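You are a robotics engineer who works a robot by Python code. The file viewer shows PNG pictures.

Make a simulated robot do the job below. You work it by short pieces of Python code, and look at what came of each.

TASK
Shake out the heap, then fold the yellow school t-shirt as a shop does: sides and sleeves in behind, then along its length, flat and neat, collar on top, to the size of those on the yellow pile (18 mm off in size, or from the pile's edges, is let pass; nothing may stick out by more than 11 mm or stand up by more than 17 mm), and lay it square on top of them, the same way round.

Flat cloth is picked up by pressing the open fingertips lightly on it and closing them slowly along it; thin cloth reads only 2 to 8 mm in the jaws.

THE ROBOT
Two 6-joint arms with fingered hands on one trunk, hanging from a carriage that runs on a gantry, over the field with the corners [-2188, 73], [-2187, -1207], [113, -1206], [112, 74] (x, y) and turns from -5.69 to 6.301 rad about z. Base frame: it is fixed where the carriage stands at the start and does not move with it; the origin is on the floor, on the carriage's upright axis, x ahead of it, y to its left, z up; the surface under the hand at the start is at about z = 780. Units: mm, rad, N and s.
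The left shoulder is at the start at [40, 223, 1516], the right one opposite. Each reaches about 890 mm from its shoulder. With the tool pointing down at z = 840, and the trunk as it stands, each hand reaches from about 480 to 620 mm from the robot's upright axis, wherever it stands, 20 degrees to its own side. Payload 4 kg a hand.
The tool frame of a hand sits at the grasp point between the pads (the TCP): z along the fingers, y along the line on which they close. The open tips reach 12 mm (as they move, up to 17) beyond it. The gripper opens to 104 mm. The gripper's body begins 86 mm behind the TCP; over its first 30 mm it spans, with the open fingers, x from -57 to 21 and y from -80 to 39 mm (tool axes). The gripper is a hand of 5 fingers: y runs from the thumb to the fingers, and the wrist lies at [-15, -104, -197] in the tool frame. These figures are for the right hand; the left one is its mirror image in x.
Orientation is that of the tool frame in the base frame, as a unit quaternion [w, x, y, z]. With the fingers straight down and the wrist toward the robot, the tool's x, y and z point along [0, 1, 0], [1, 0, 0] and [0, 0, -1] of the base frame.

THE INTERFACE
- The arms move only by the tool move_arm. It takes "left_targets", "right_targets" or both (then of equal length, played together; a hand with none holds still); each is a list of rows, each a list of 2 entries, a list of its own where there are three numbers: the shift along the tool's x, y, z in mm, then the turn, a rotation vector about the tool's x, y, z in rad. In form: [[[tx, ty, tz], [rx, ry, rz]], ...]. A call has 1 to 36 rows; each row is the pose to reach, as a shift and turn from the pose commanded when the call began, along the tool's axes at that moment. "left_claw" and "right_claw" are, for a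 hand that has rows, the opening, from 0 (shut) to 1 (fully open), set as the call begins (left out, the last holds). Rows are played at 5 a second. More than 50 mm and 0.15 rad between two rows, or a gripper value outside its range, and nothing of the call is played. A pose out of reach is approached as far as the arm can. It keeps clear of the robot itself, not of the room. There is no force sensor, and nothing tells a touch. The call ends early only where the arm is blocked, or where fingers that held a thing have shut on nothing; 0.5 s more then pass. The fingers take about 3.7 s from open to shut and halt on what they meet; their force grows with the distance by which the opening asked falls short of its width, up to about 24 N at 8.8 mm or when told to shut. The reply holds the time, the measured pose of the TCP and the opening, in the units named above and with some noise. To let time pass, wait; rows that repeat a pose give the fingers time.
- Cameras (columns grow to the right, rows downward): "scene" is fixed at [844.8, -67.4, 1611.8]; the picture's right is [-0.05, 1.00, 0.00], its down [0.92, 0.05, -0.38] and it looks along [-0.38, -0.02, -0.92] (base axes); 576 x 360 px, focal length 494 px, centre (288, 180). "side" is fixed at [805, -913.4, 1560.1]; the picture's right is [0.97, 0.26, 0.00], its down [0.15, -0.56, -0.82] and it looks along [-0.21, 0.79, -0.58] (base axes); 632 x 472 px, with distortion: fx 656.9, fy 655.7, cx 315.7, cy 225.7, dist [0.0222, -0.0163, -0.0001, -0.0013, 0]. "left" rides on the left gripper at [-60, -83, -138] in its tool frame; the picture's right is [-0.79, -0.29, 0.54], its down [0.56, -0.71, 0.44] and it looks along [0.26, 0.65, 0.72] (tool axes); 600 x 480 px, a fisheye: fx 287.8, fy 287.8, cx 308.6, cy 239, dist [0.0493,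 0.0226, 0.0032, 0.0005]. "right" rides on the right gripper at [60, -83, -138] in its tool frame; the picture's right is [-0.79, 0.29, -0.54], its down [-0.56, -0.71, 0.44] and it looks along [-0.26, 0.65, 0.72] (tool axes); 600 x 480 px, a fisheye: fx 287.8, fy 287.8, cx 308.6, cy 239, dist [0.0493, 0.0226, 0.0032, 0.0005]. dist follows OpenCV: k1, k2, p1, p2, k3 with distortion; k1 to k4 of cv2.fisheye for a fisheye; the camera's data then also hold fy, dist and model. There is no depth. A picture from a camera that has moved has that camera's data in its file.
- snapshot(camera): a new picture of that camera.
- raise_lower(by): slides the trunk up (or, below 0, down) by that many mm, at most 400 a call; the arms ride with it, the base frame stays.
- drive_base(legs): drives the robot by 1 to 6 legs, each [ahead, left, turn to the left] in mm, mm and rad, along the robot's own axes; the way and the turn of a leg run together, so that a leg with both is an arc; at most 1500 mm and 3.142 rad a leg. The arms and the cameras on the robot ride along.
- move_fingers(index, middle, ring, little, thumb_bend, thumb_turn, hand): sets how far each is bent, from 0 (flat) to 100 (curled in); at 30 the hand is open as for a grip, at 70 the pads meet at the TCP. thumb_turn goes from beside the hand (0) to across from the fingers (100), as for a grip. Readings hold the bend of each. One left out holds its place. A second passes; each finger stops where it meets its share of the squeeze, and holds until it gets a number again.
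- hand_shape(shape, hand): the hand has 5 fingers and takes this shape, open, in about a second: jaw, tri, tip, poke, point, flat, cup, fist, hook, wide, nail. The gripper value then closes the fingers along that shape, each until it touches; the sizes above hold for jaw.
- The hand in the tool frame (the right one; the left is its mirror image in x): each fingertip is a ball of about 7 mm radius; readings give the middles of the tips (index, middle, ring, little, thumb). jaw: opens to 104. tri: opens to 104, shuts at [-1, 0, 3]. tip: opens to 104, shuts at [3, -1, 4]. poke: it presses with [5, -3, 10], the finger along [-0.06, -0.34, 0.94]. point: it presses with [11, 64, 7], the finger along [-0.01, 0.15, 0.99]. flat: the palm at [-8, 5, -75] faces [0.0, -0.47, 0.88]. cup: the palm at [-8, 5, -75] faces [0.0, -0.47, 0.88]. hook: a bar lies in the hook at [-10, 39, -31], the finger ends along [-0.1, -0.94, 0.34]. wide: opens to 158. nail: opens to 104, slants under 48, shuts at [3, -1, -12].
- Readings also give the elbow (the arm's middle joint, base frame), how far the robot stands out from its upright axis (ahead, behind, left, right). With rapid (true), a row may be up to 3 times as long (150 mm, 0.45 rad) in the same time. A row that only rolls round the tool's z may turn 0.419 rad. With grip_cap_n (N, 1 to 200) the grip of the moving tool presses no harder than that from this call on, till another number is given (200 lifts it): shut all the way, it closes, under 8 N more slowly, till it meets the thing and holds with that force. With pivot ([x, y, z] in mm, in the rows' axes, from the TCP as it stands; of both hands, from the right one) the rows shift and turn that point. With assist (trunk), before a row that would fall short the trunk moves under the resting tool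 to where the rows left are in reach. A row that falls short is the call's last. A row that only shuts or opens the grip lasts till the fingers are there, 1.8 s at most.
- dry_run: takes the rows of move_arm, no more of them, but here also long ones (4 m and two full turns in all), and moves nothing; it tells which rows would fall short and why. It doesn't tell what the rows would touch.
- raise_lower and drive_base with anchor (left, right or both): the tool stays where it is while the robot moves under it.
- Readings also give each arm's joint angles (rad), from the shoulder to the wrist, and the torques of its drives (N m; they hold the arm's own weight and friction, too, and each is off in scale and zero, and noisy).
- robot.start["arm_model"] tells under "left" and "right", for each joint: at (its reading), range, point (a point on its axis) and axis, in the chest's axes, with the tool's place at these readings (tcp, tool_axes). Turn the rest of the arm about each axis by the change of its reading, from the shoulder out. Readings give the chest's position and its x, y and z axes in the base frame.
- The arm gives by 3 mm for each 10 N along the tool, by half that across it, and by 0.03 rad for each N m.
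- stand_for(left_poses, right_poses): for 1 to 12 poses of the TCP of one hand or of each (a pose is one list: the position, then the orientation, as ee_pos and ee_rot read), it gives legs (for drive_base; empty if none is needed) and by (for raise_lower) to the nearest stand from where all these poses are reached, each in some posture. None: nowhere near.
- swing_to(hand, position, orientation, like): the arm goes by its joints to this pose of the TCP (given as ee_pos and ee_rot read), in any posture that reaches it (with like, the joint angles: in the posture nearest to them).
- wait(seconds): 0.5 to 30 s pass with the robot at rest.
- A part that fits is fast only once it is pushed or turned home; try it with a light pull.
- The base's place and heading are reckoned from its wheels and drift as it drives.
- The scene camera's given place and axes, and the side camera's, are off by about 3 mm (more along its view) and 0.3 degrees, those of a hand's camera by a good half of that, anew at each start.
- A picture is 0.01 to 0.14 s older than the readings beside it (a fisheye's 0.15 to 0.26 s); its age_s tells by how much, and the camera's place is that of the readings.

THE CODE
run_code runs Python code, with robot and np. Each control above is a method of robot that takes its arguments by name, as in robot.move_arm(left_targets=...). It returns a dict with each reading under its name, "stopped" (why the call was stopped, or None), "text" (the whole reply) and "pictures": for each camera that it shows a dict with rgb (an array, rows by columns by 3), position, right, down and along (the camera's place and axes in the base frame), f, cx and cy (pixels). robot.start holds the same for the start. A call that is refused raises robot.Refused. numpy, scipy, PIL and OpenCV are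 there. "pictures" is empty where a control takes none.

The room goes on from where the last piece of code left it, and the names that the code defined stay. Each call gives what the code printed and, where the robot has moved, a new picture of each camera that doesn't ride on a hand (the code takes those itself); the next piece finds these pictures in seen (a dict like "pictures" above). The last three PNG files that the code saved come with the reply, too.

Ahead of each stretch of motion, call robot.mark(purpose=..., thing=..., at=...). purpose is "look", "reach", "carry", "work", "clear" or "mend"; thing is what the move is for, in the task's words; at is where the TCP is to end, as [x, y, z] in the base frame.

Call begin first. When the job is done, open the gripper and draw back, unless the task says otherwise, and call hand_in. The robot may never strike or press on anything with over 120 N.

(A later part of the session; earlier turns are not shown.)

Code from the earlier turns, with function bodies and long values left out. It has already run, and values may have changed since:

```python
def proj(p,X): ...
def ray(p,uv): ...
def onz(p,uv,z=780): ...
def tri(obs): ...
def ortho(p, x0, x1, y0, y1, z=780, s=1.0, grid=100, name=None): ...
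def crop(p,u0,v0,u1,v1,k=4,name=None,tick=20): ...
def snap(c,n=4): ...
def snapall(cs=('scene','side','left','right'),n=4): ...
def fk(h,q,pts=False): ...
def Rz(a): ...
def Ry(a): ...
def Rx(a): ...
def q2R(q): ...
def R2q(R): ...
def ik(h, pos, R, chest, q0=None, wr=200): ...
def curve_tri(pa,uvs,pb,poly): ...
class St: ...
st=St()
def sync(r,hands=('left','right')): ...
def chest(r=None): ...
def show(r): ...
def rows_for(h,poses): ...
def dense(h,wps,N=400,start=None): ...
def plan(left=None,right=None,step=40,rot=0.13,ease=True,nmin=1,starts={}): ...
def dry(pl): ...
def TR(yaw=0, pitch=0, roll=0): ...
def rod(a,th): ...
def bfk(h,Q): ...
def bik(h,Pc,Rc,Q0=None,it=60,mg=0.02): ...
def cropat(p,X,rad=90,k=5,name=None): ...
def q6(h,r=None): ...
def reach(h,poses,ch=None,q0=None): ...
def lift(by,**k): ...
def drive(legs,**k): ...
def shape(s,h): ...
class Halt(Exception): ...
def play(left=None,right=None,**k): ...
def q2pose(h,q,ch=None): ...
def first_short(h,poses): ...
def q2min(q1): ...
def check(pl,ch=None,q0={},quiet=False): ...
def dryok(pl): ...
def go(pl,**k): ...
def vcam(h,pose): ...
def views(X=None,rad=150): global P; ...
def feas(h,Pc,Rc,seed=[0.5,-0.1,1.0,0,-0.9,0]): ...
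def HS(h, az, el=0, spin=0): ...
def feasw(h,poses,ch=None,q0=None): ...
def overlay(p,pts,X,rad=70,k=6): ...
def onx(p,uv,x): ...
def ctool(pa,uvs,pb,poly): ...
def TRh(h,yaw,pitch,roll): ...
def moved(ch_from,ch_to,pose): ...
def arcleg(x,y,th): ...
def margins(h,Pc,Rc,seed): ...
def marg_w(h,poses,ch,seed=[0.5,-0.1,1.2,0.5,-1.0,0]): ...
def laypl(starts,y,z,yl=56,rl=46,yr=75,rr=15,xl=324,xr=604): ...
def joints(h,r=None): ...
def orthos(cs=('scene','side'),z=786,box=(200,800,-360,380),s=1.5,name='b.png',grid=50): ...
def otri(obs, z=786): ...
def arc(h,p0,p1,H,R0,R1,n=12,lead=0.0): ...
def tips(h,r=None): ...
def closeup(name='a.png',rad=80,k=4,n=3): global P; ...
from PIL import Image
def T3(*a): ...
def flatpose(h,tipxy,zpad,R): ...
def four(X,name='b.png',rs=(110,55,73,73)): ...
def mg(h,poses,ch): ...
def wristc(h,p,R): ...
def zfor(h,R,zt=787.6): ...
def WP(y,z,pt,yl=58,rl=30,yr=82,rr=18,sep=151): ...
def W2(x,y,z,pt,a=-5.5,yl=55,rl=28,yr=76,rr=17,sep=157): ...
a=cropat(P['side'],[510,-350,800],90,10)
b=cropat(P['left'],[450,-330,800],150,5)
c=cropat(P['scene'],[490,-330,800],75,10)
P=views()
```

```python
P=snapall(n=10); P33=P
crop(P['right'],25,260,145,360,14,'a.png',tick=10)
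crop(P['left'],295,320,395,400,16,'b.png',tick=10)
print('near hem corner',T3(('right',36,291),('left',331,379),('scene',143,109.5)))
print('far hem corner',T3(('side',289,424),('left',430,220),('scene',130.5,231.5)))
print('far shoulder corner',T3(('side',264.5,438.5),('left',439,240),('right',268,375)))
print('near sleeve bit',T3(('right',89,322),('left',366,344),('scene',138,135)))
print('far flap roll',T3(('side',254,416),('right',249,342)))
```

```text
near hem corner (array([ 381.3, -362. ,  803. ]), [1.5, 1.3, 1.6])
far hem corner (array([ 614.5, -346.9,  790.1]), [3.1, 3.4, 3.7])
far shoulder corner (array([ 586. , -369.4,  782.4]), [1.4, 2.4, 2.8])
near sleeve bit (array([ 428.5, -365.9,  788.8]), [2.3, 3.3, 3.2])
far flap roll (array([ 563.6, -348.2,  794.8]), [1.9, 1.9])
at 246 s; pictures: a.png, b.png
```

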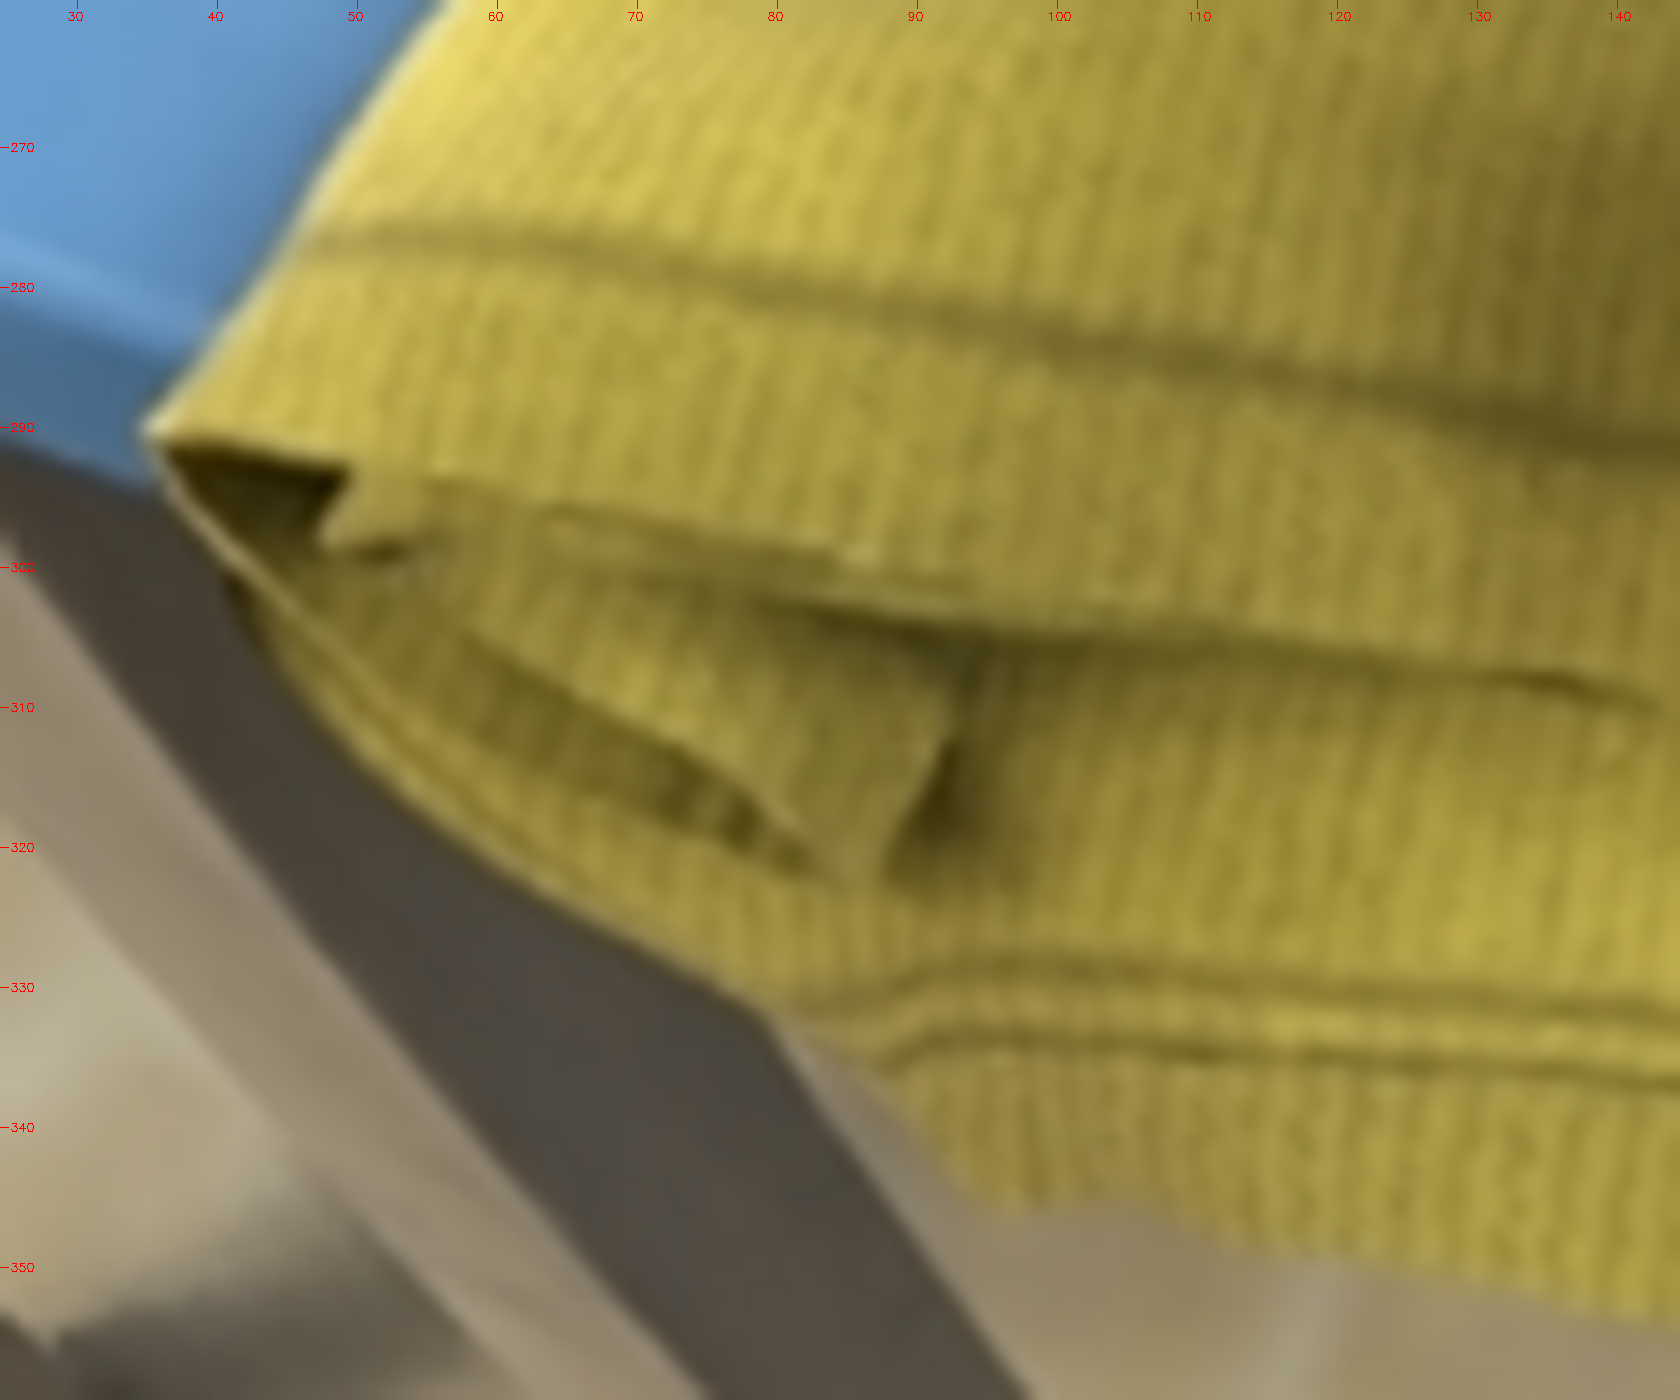

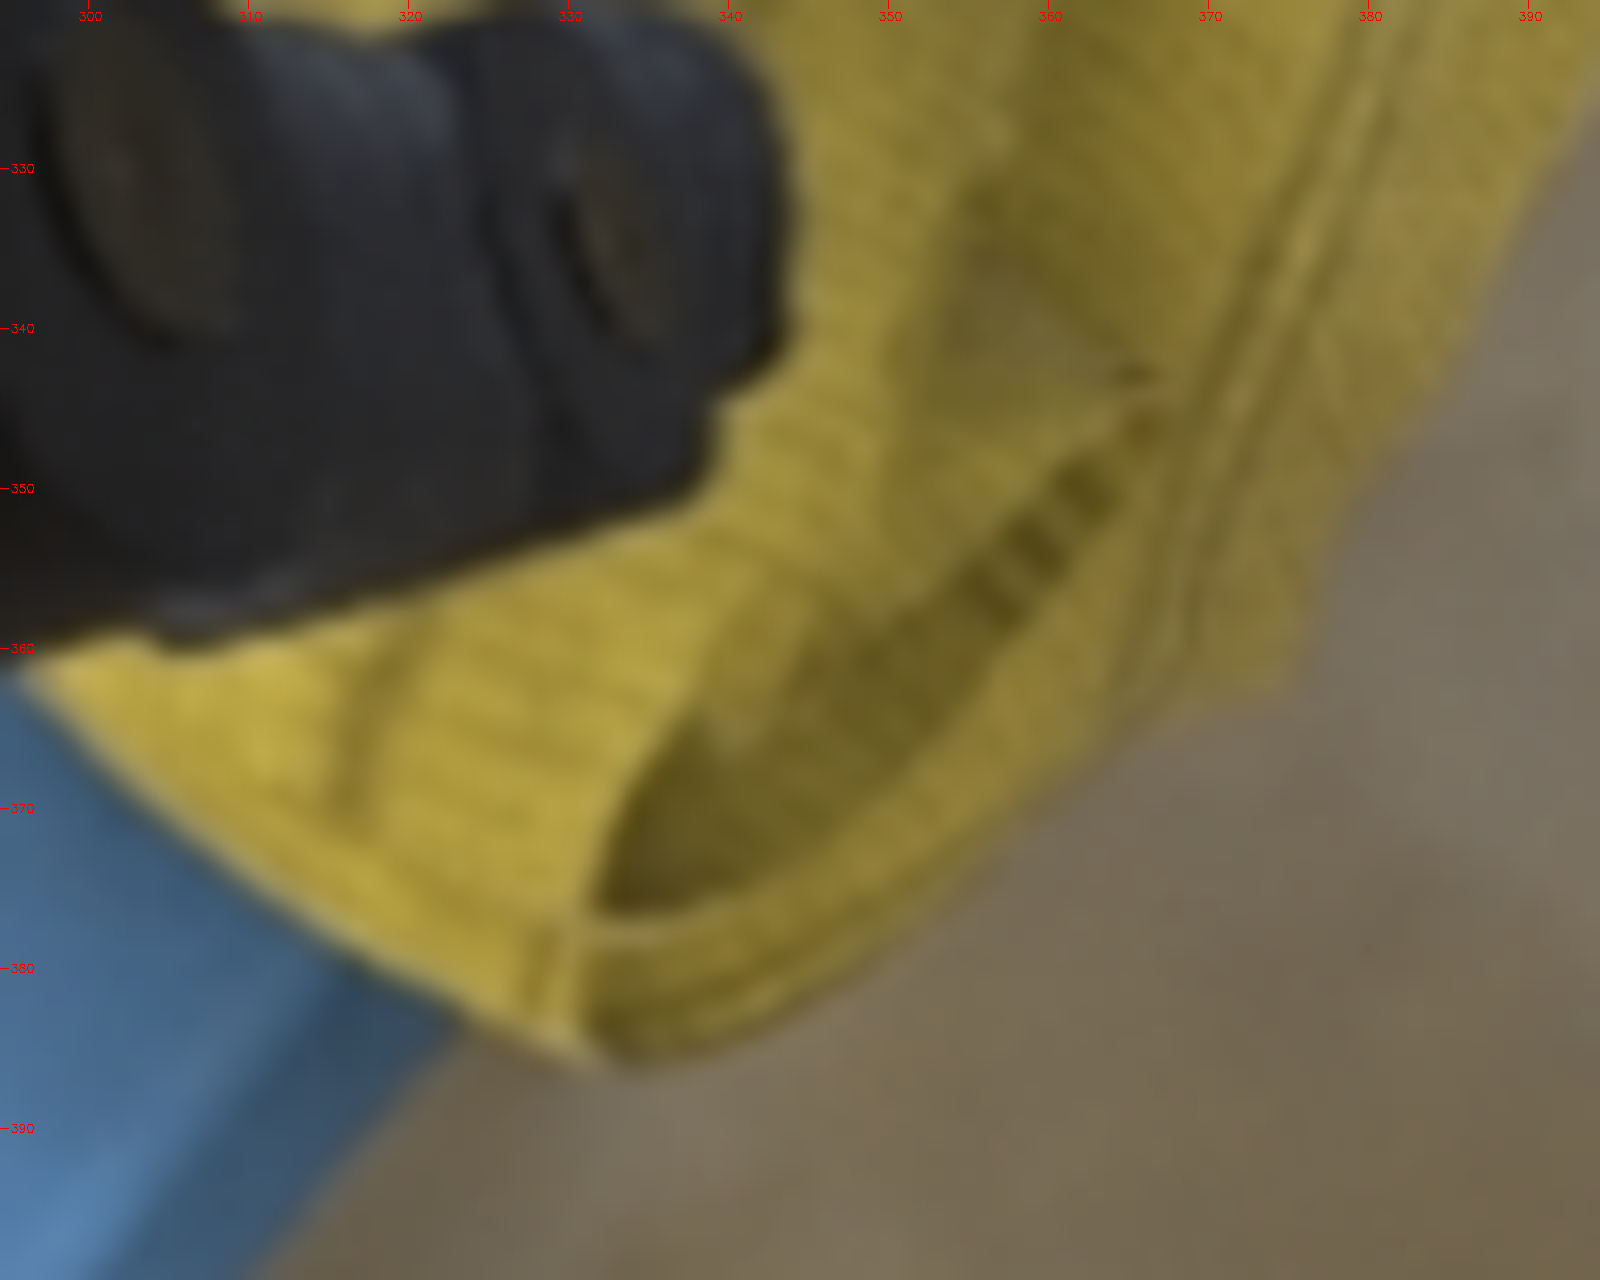

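```python
ch=chest(); print(ch)
for nm,uv in dict(a=(('right',60,295),('scene',141.5,120)),b=(('right',90,301),('scene',141,136)),c=(('side',275,412),('left',420,219)),d=(('side',255,406),('right',250,325),('left',408,232))).items(): print(nm,T3(*uv))
for cy,cz,hd in [(-930,1105,49),(-930,1080,49),(-960,1105,49),(-960,1080,53),(-930,1130,49)]:
    c=(108,cy,cz,np.radians(hd)); print(c)
    for pt in (20,30,40,50):
        L=[((395,-352,808),TRh('left',yw,pt,rl)) for yw in (55,65,75) for rl in (10,25)]
        Rr=[((600,-340,800),TRh('right',yw,pt,rl)) for yw in (70,80,90) for rl in (0,15)]
        print(' ',pt,mg('left',L,c).round(2),mg('right',Rr,c).round(2))
```

```text
(107.7, -929.5, 1105.3, 0.8525495436403948)
a (array([ 407.8, -360.2,  809.7]), [0.4, 0.4])
b (array([ 436.1, -357. ,  807.9]), [3.0, 3.0])
c (array([ 592.9, -338. ,  800.8]), [1.1, 1.1])
d (array([ 561.6, -336.6,  802.2]), [1.8, 1.7, 0.2])
(108, -930, 1105, np.float64(0.8552113334772214))
  20 [-0.27  0.21 -1.   -0.15 -1.   -0.46] [-1.    0.29  0.16  0.3   0.33 -1.  ]
  30 [-0.41  0.12 -1.   -0.26 -1.   -1.  ] [-1.    0.22  0.09  0.48  0.36  0.09]
  40 [-0.44  0.12 -1.   -0.29 -1.   -1.  ] [-1.    0.18  0.05  0.53  0.38  0.22]
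  50 [-0.41  0.17 -1.   -0.27 -0.54 -0.49] [-0.24  0.23  0.1   0.47  0.45 -0.  ]
(108, -930, 1080, np.float64(0.8552113334772214))
  20 [-0.27  0.21 -1.   -0.15 -1.   -0.48] [-1.    0.27  0.13  0.38  0.31 -1.  ]
  30 [-0.42  0.12 -1.   -0.29 -1.   -1.  ] [-1.    0.2   0.07  0.49  0.34  0.28]
  40 [-0.49  0.09 -1.   -0.34 -1.   -1.  ] [-1.    0.15  0.02  0.49  0.35  0.38]
  50 [-0.47  0.13 -1.   -0.33 -1.   -1.  ] [-1.    0.18  0.04  0.49  0.41  0.34]
(108, -960, 1105, np.float64(0.8552113334772214))
  20 [ 0.03  0.47 -0.22  0.14 -0.41 -0.16] [-1.    0.06  0.1  -1.   -1.   -1.  ]
  30 [-0.1   0.39 -0.38  0.02 -1.   -0.3 ] [-1.    0.29  0.17 -0.02  0.23 -1.  ]
  40 [-0.17  0.35 -0.45 -0.04 -0.57 -0.34] [-1.    0.29  0.16  0.24  0.37 -1.  ]
  50 [-0.16  0.29 -0.34 -0.03 -0.33 -0.22] [-0.11  0.23  0.2   0.16  0.36 -1.  ]
(108, -960, 1080, np.float64(0.9250245035569946))
  20 [-0.19  0.24 -1.   -0.09 -1.   -0.39] [ 0.15  0.42  0.31  0.23  0.32 -1.  ]
  30 [-0.35  0.14 -1.   -0.23 -1.   -1.  ] [ 0.06  0.41  0.28  0.45  0.51 -0.04]
  40 [-0.43  0.09 -1.   -0.31 -1.   -1.  ] [-0.03  0.36  0.24  0.52  0.51  0.21]
  50 [-0.45  0.11 -1.   -0.31 -1.   -1.  ] [-0.07  0.27  0.25  0.44  0.42  0.05]
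(108, -930, 1130, np.float64(0.8552113334772214))
  20 [-0.26  0.2  -0.51 -0.14 -1.   -0.44] [-1.    0.31  0.18  0.18  0.3  -1.  ]
  30 [-0.37  0.14 -1.   -0.22 -1.   -0.53] [-1.    0.24  0.11  0.4   0.39 -1.  ]
  40 [-0.39  0.15 -1.   -0.24 -1.   -0.53] [-1.    0.22  0.09  0.47  0.43 -1.  ]
  50 [-0.36  0.22 -0.38 -0.22 -0.39 -0.08] [-0.18  0.27  0.16  0.43  0.42 -1.  ]
at 246 s; pictures: none, as the robot has not moved
```

```python
RL=TRh('left',55,40,28); RR=TRh('right',80,40,13)
def thumb_at(h,R,X):
    F=np.array(st.r[h+'_fingertips'])[4]; return np.array(X,float)-R@F
pL=thumb_at('left',RL,[394,-356,799]); pR=thumb_at('right',RR,[601,-337,792.5])
print(pL,pR)
for h,p,R in (('left',pL,RL),('right',pR,RR)): print((np.array(st.r[h+'_fingertips'])@R.T+p).round(0))
pl=plan(left=[(pL+[-6,-24,28],TRh('left',55,30,30)),(pL+[-6,-20,2],TRh('left',55,39,31)),(pL,RL)],right=[(pR+[-2,-32,32],TRh('right',79,30,14)),(pR+[-2,-26,2],TRh('right',80,39,13)),(pR,RR)],step=22)
check(pl); print(dryok(pl))
for c in [(108,-550,1105,0.853),(108,-565,1105,0.853)]:
    print(mg('left',[((403,-20,910),TRh('left',55,15,30)),((403,20,855),TRh('left',55,8,28)),((403,55,800),TRh('left',55,0,28)),((403,55,800),TRh('left',55,-10,28))],c).round(2),
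      mg('right',[((604,-30,910),TRh('right',78,15,16)),((604,8,855),TRh('right',77,8,16)),((604,40,800),TRh('right',76,0,16)),((604,40,800),TRh('right',76,-10,16))],c).round(2))
```

```text
[ 402.59  -341.287  816.413] [ 604.67  -321.409  810.468]
[[ 420. -333.  832.]
 [ 411. -319.  824.]
 [ 346. -338.  839.]
 [ 331. -328.  837.]
 [ 394. -356.  799.]]
[[ 599. -302.  824.]
 [ 617. -302.  821.]
 [ 636. -364.  843.]
 [ 652. -370.  844.]
 [ 601. -337.  792.]]
left n 7 maxerr 0.0  body 0.06@3 lim 0.26 |q5| 0.73 dq 0.17 elb y<-628 z>775 wr y<-401 z>877 end [ 0.22 -0.1   1.87  0.36 -0.73 -0.05]
right n 7 maxerr 0.0  body 0.10@0 lim 0.10 |q5| 0.68 dq 0.15 elb y<-750 z>895 wr y<-505 z>888 end [ 0.91 -0.22  0.8   0.88 -0.68 -0.86]
True
[-0.02  0.39  0.56  0.42] [ 0.5   0.43 -1.   -1.  ]
[0.15 0.53 0.58 0.45] [ 0.47  0.28 -1.   -1.  ]
at 246 s; pictures: scene, side
```

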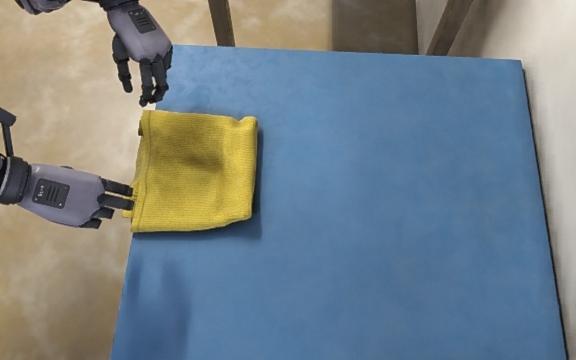

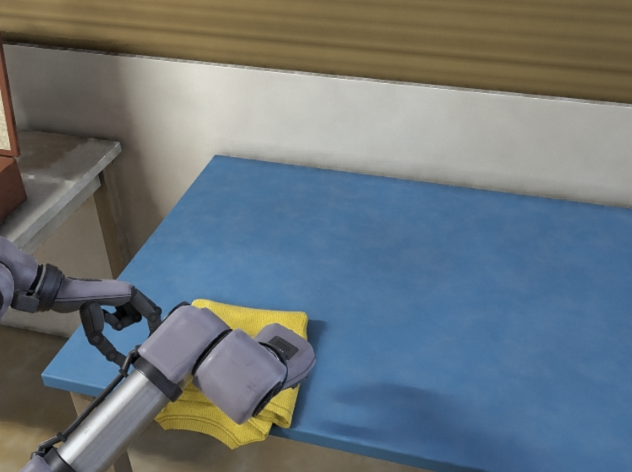

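```python
go(pl)
print(tips('left'),tips('right'))
closeup('a.png',rad=75,k=4)
four([400,-355,805],'b.png',rs=(70,70,45,45))
```

```text
left n 7 maxerr 0.0  body 0.06@3 lim 0.26 |q5| 0.73 dq 0.17 elb y<-628 z>775 wr y<-401 z>877 end [ 0.22 -0.1   1.87  0.36 -0.73 -0.05]
right n 7 maxerr 0.0  body 0.10@0 lim 0.10 |q5| 0.68 dq 0.15 elb y<-750 z>895 wr y<-505 z>888 end [ 0.91 -0.22  0.8   0.88 -0.68 -0.86]
t 248.4 stopped None chest [ 107.7   -930.5   1105.2      0.852]
  left [ 403.1 -342.2  816. ] err [ 0.5 -0.9 -0.4] rot err 0.004 w 31.9 q [ 0.22 -0.1   0.    1.87  0.36 -0.73 -0.04] elb [61.0, -699.0, 777.0]
  right [ 604.6 -322.9  809.7] err [-0.1 -1.5 -0.8] rot err 0.004 w 33.1 q [ 0.91 -0.22  0.    0.8   0.89 -0.68 -0.86] elb [433.0, -784.0, 923.0]
[[ 420.  -333.7  831.5]
 [ 411.  -319.7  823.7]
 [ 394.6 -356.9  798.6]] [[ 599.1 -303.2  822.9]
 [ 616.7 -303.2  819.9]
 [ 600.9 -338.4  791.7]]
Traceback (most recent call last):
  File "code137", line 4, in <module>
    closeup('a.png',rad=75,k=4)
    ~~~~~~~^^^^^^^^^^^^^^^^^^^^
  File "code56", line 12, in closeup
    rows.append(np.hstack([cropat(P[h],X,rad,k),cropat(P['side'],X,rad//2,2*k),cropat(P['scene'],X,rad//2,2*k)]))
                ~~~~~~~~~^^^^^^^^^^^^^^^^^^^^^^^^^^^^^^^^^^^^^^^^^^^^^^^^^^^^^^^^^^^^^^^^^^^^^^^^^^^^^^^^^^^^^^^
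ValueError: all the input array dimensions except for the concatenation axis must match exactly, but along dimension 0, the array at index 0 has size 600 and the array at index 1 has size 592
at 248 s; pictures: scene, side
```

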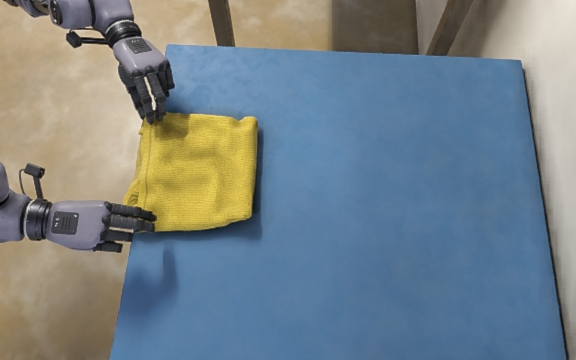

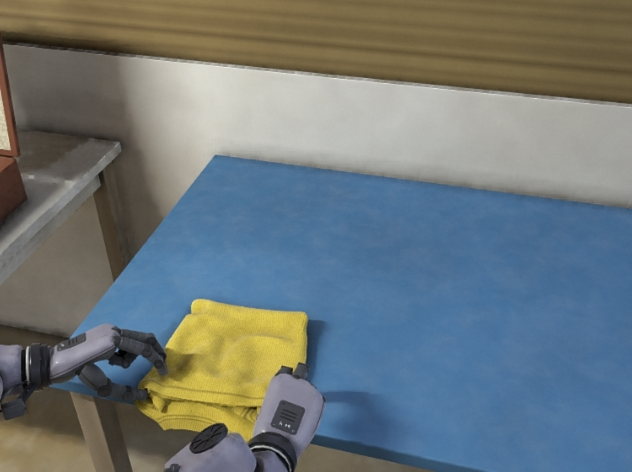

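```python
four([400,-355,805],'b.png',rs=(70,80,45,45))
four([600,-335,798],'c.png',rs=(80,60,45,45))
```

```text
at 248 s; pictures: b.png, c.png
```

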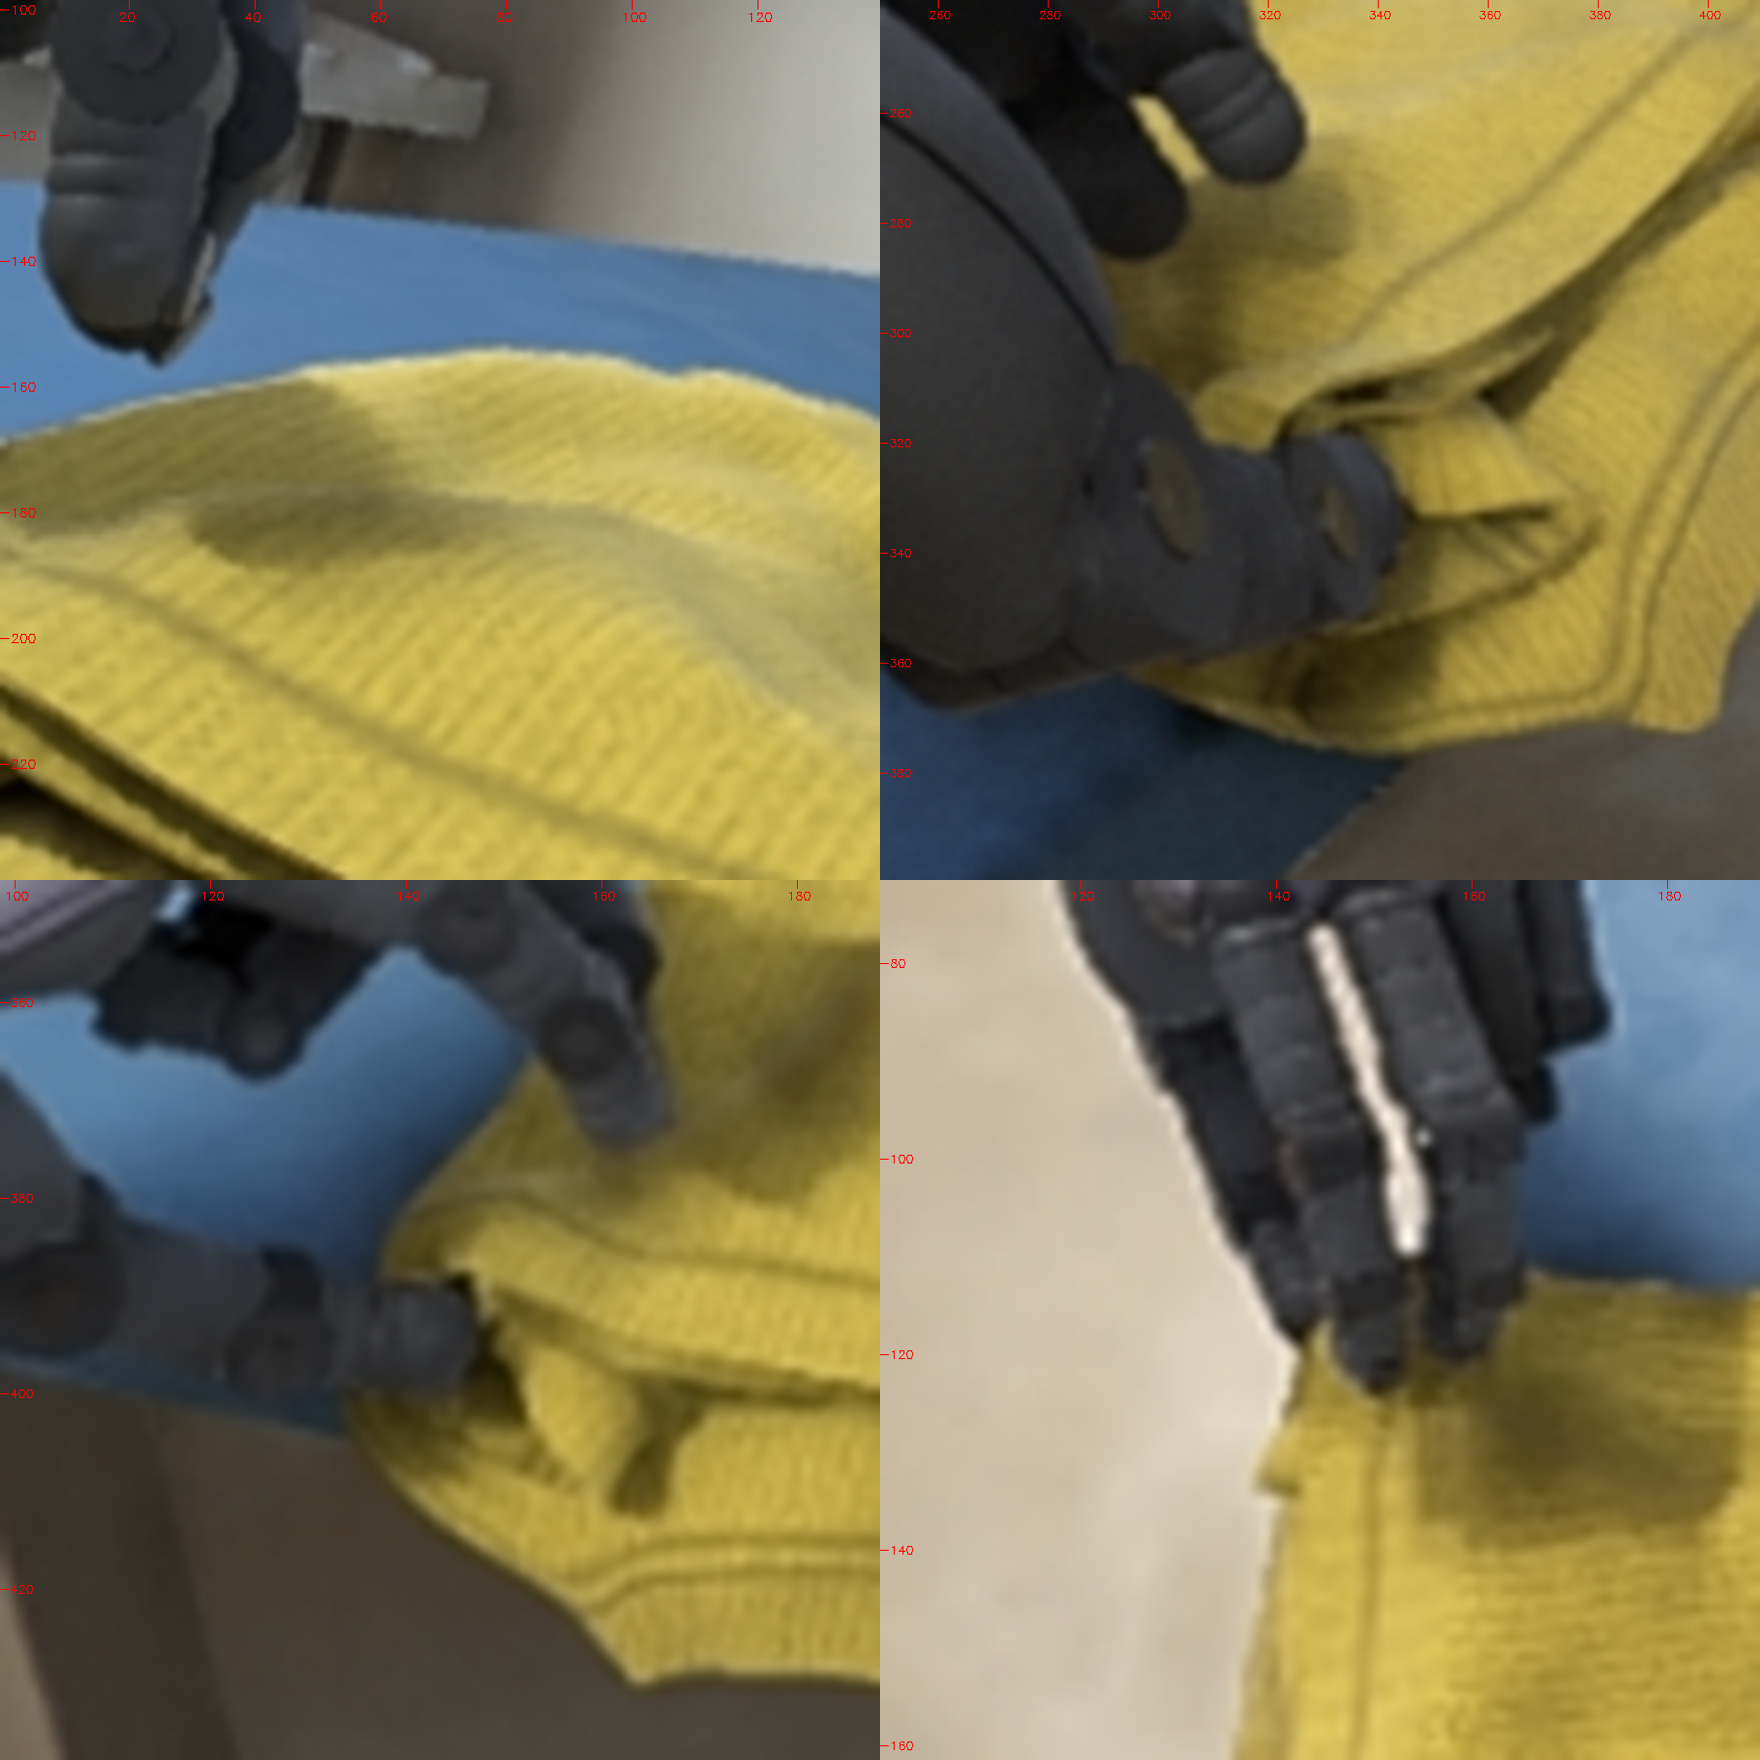

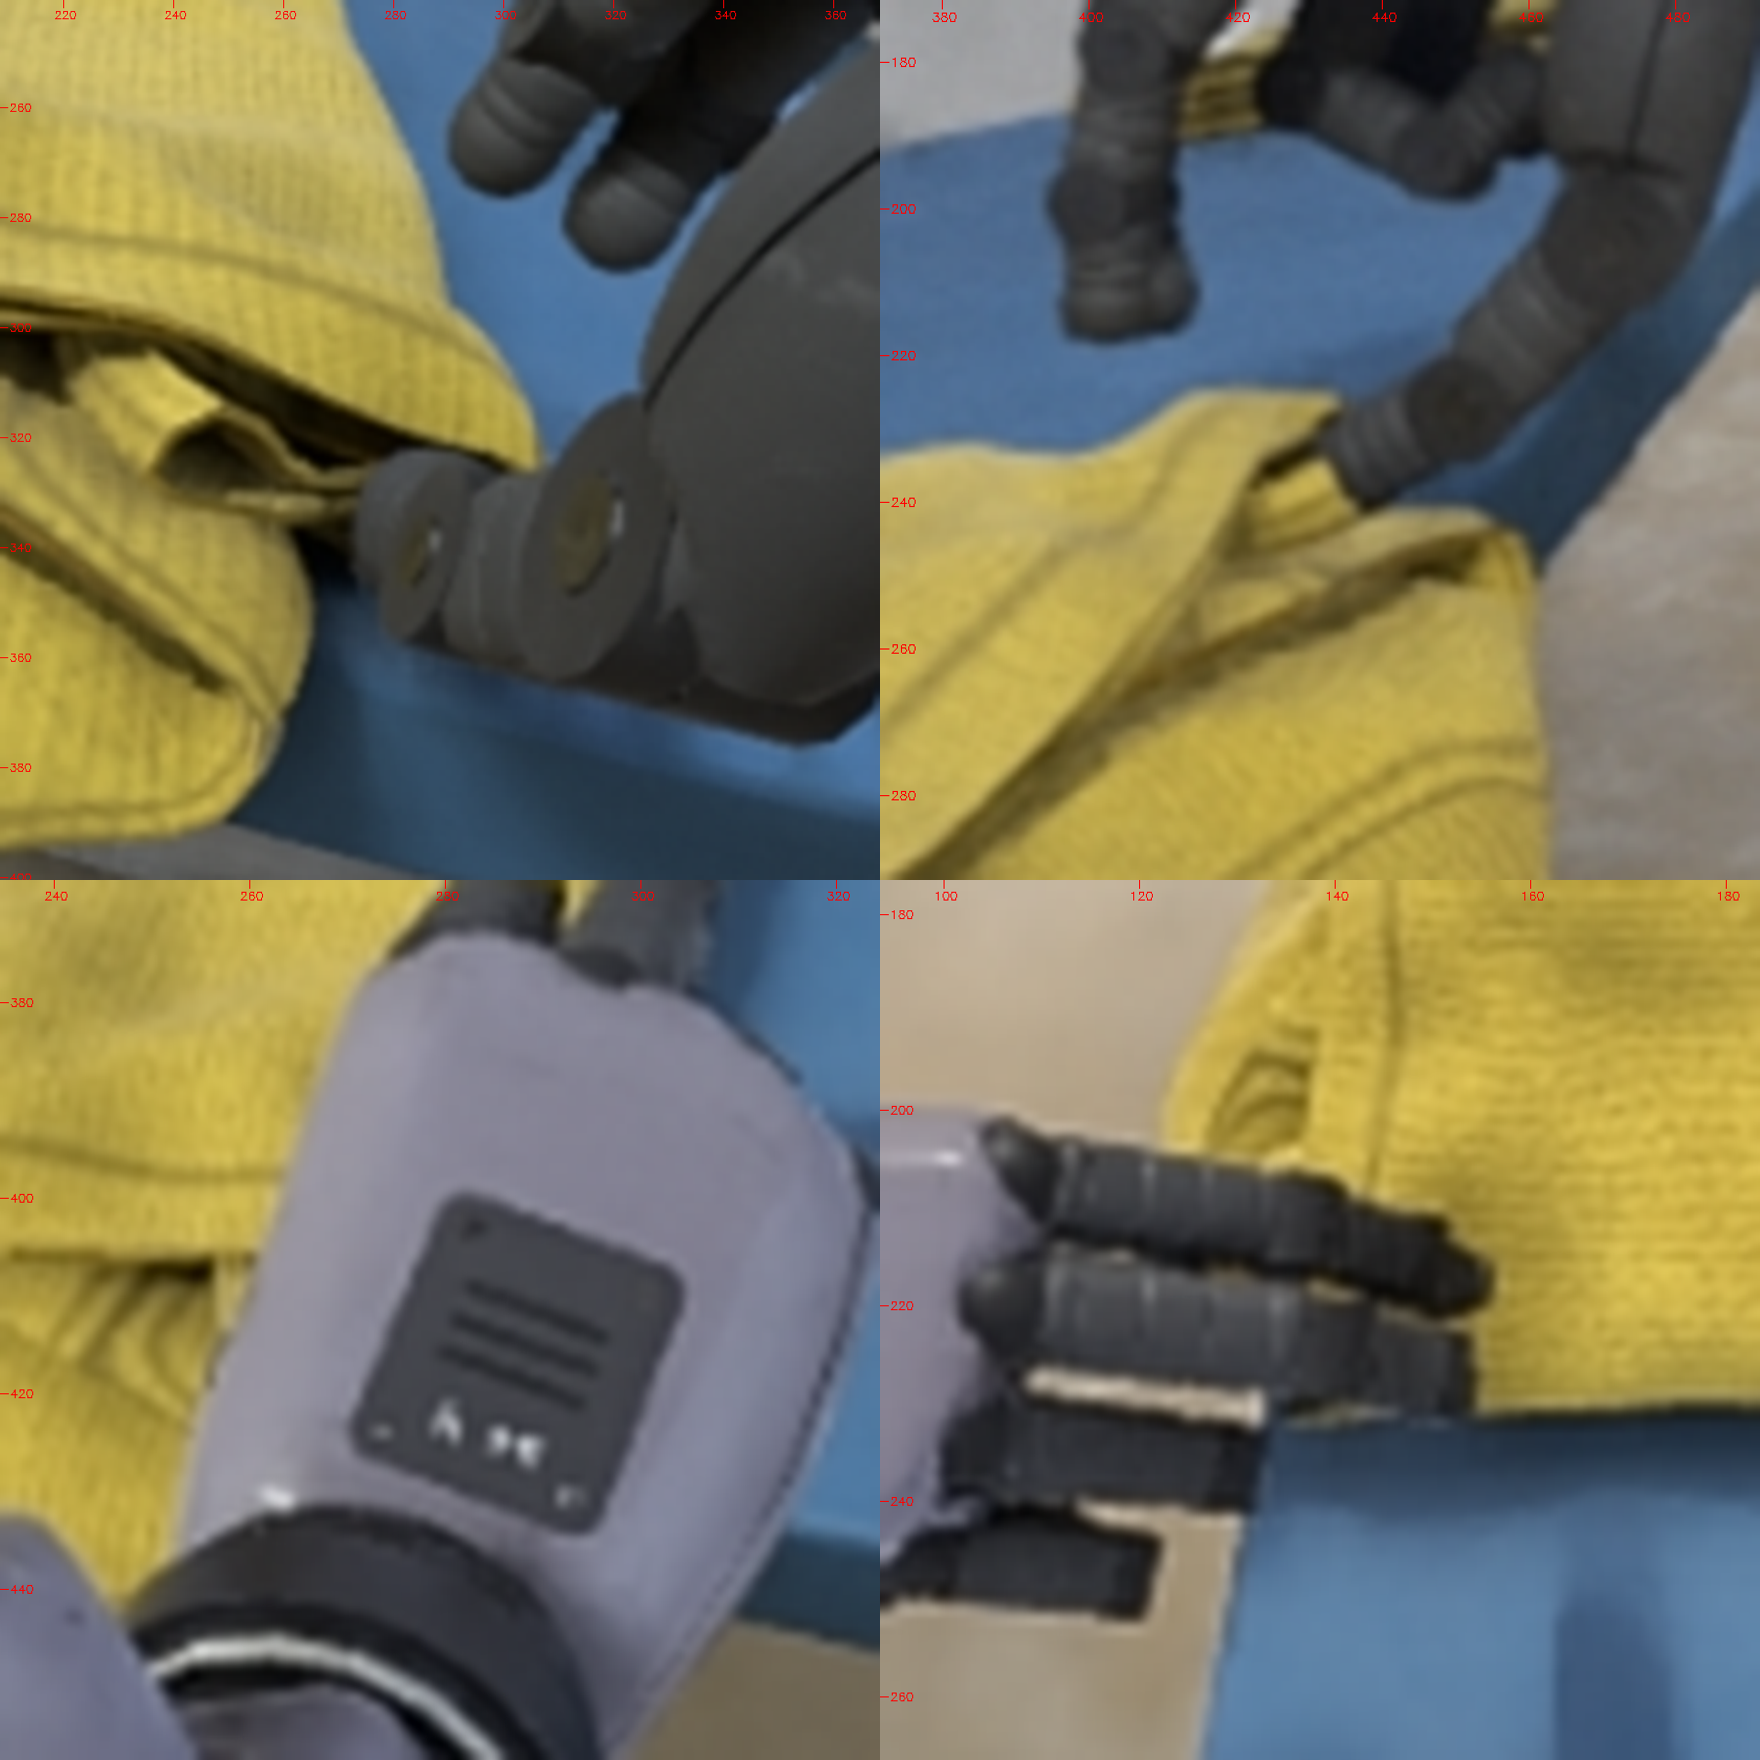

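```python
ch=chest()
RL=TRh('left',55,12,24)
for yw,pt,rl in [(80,15,13),(74,15,10),(74,12,8),(76,10,5),(78,12,3),(72,15,12)]:
    R=TRh('right',yw,pt,rl); p=thumb_at('right',R,[600,-339,790]); print(yw,pt,rl,p.round(),mg('right',[(p,R)],ch).round(2),(np.array(st.r['right_fingertips'])[:2]@R.T+p).round(0).tolist())
p=thumb_at('left',RL,[394,-357,799]); print(p,mg('left',[(p,RL),(p-10*RL[:,1],RL)],ch),(np.array(st.r['left_fingertips'])[:2]@RL.T+p).round(0).tolist())
```

```text
80 15 13 [ 605. -317.  800.] [-1.] [[600.0, -294.0, 804.0], [617.0, -295.0, 800.0]]
74 15 10 [ 607. -318.  800.] [-1.] [[604.0, -294.0, 803.0], [622.0, -298.0, 800.0]]
74 12 8 [ 607. -317.  798.] [-1.] [[605.0, -293.0, 801.0], [622.0, -297.0, 798.0]]
76 10 5 [ 606. -317.  798.] [-1.] [[603.0, -293.0, 799.0], [621.0, -296.0, 797.0]]
78 12 3 [ 605. -317.  798.] [-1.] [[601.0, -293.0, 800.0], [619.0, -296.0, 799.0]]
72 15 12 [ 608. -318.  800.] [-1.] [[606.0, -294.0, 803.0], [623.0, -298.0, 800.0]]
[ 406.269 -337.333  806.494] [0.368 0.318] [[426.0, -324.0, 812.0], [414.0, -314.0, 803.0]]
at 248 s; pictures: none, as the robot has not moved
```

```python
for pt in (30,25,20,15):
    out=[]
    for yw in (66,72,78,84):
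        for rl in (-5,0,5,10):
            R=TRh('right',yw,pt,rl); p=thumb_at('right',R,[598,-340,790]); out.append((round(float(mg('right',[(p,R)],ch)[0]),2),yw,rl))
    print(pt,sorted(out)[::-1][:6])
```

```text
30 [(0.36, 84, 5), (0.35, 78, 10), (0.29, 84, 10), (0.24, 84, 0), (0.24, 78, 5), (0.22, 72, 10)]
25 [(0.29, 78, 10), (0.27, 84, 5), (0.23, 84, 0), (0.23, 78, 5), (0.23, 72, 10), (0.13, 78, 0)]
20 [(0.21, 72, 10), (0.19, 84, 0), (0.19, 78, 5), (0.15, 66, 10), (0.14, 72, 5), (0.13, 78, 0)]
15 [(0.06, 66, 10), (0.06, 66, 5), (0.05, 78, -5), (0.04, 72, 0), (0.0, 84, -5), (-0.01, 72, 5)]
at 248 s; pictures: none, as the robot has not moved
```

```python
RL=TRh('left',55,12,24); RR=TRh('right',72,18,8)
pL=thumb_at('left',RL,[394,-357,799]); pR=thumb_at('right',RR,[598,-340,790])
pl=plan(left=[(pL,RL)],right=[(pR,RR)],step=20,rot=0.13)
go(pl)
cl={'left':[(pL-RL[:,1]*9*min(1,(i+1)/6),RL) for i in range(7)],'right':[(pR-RR[:,1]*9*min(1,(i+1)/6)+[0,0,1.5*i/6],RR) for i in range(7)]}
play(**cl,lc=0,rc=0)
P=views()
four([400,-345,805],'b.png',rs=(70,80,45,45))
four([600,-330,798],'c.png',rs=(80,60,45,45))
```

```text
left n 5 maxerr 0.0  body 0.08@0 lim 0.28 |q5| 0.80 dq 0.15 elb y<-647 z>780 wr y<-397 z>888 end [ 0.46 -0.12  1.74  0.14 -1.29  0.24]
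right n 5 maxerr 0.0  body 0.07@4 lim 0.07 |q5| 0.68 dq 0.21 elb y<-744 z>928 wr y<-484 z>897 end [ 1.1  -0.33  0.5   0.17 -0.7  -0.23]
t 249.9 stopped None chest [ 107.9   -930.4   1105.2      0.852]
  left [ 406.1 -338.7  805.9] err [-0.2 -1.4 -0.6] rot err 0.003 w 31.9 q [ 0.46 -0.13  0.    1.74  0.14 -1.29  0.24] elb [115.0, -648.0, 812.0]
  right [ 605.6 -320.5  800. ] err [ 0.4 -0.8 -0.7] rot err 0.005 w 33.1 q [ 1.1  -0.33  0.    0.51  0.17 -0.7  -0.23] elb [417.0, -745.0, 984.0]
t 251.7 stopped None chest [ 107.9   -930.    1105.3      0.852]
  left [ 401.5 -345.   805. ] err [ 0.3 -0.5  0.4] rot err 0.004 w 0.0 q [ 0.43 -0.13  0.    1.77  0.13 -1.3   0.23] elb [113.0, -655.0, 808.0]
  right [ 602.6 -328.1  799. ] err [ 0.  -0.3 -0.5] rot err 0.004 w 0.0 q [ 1.03 -0.34  0.    0.64  0.15 -0.76 -0.22] elb [409.0, -751.0, 963.0]
at 252 s; pictures: scene, side, a.png, b.png, c.png
```

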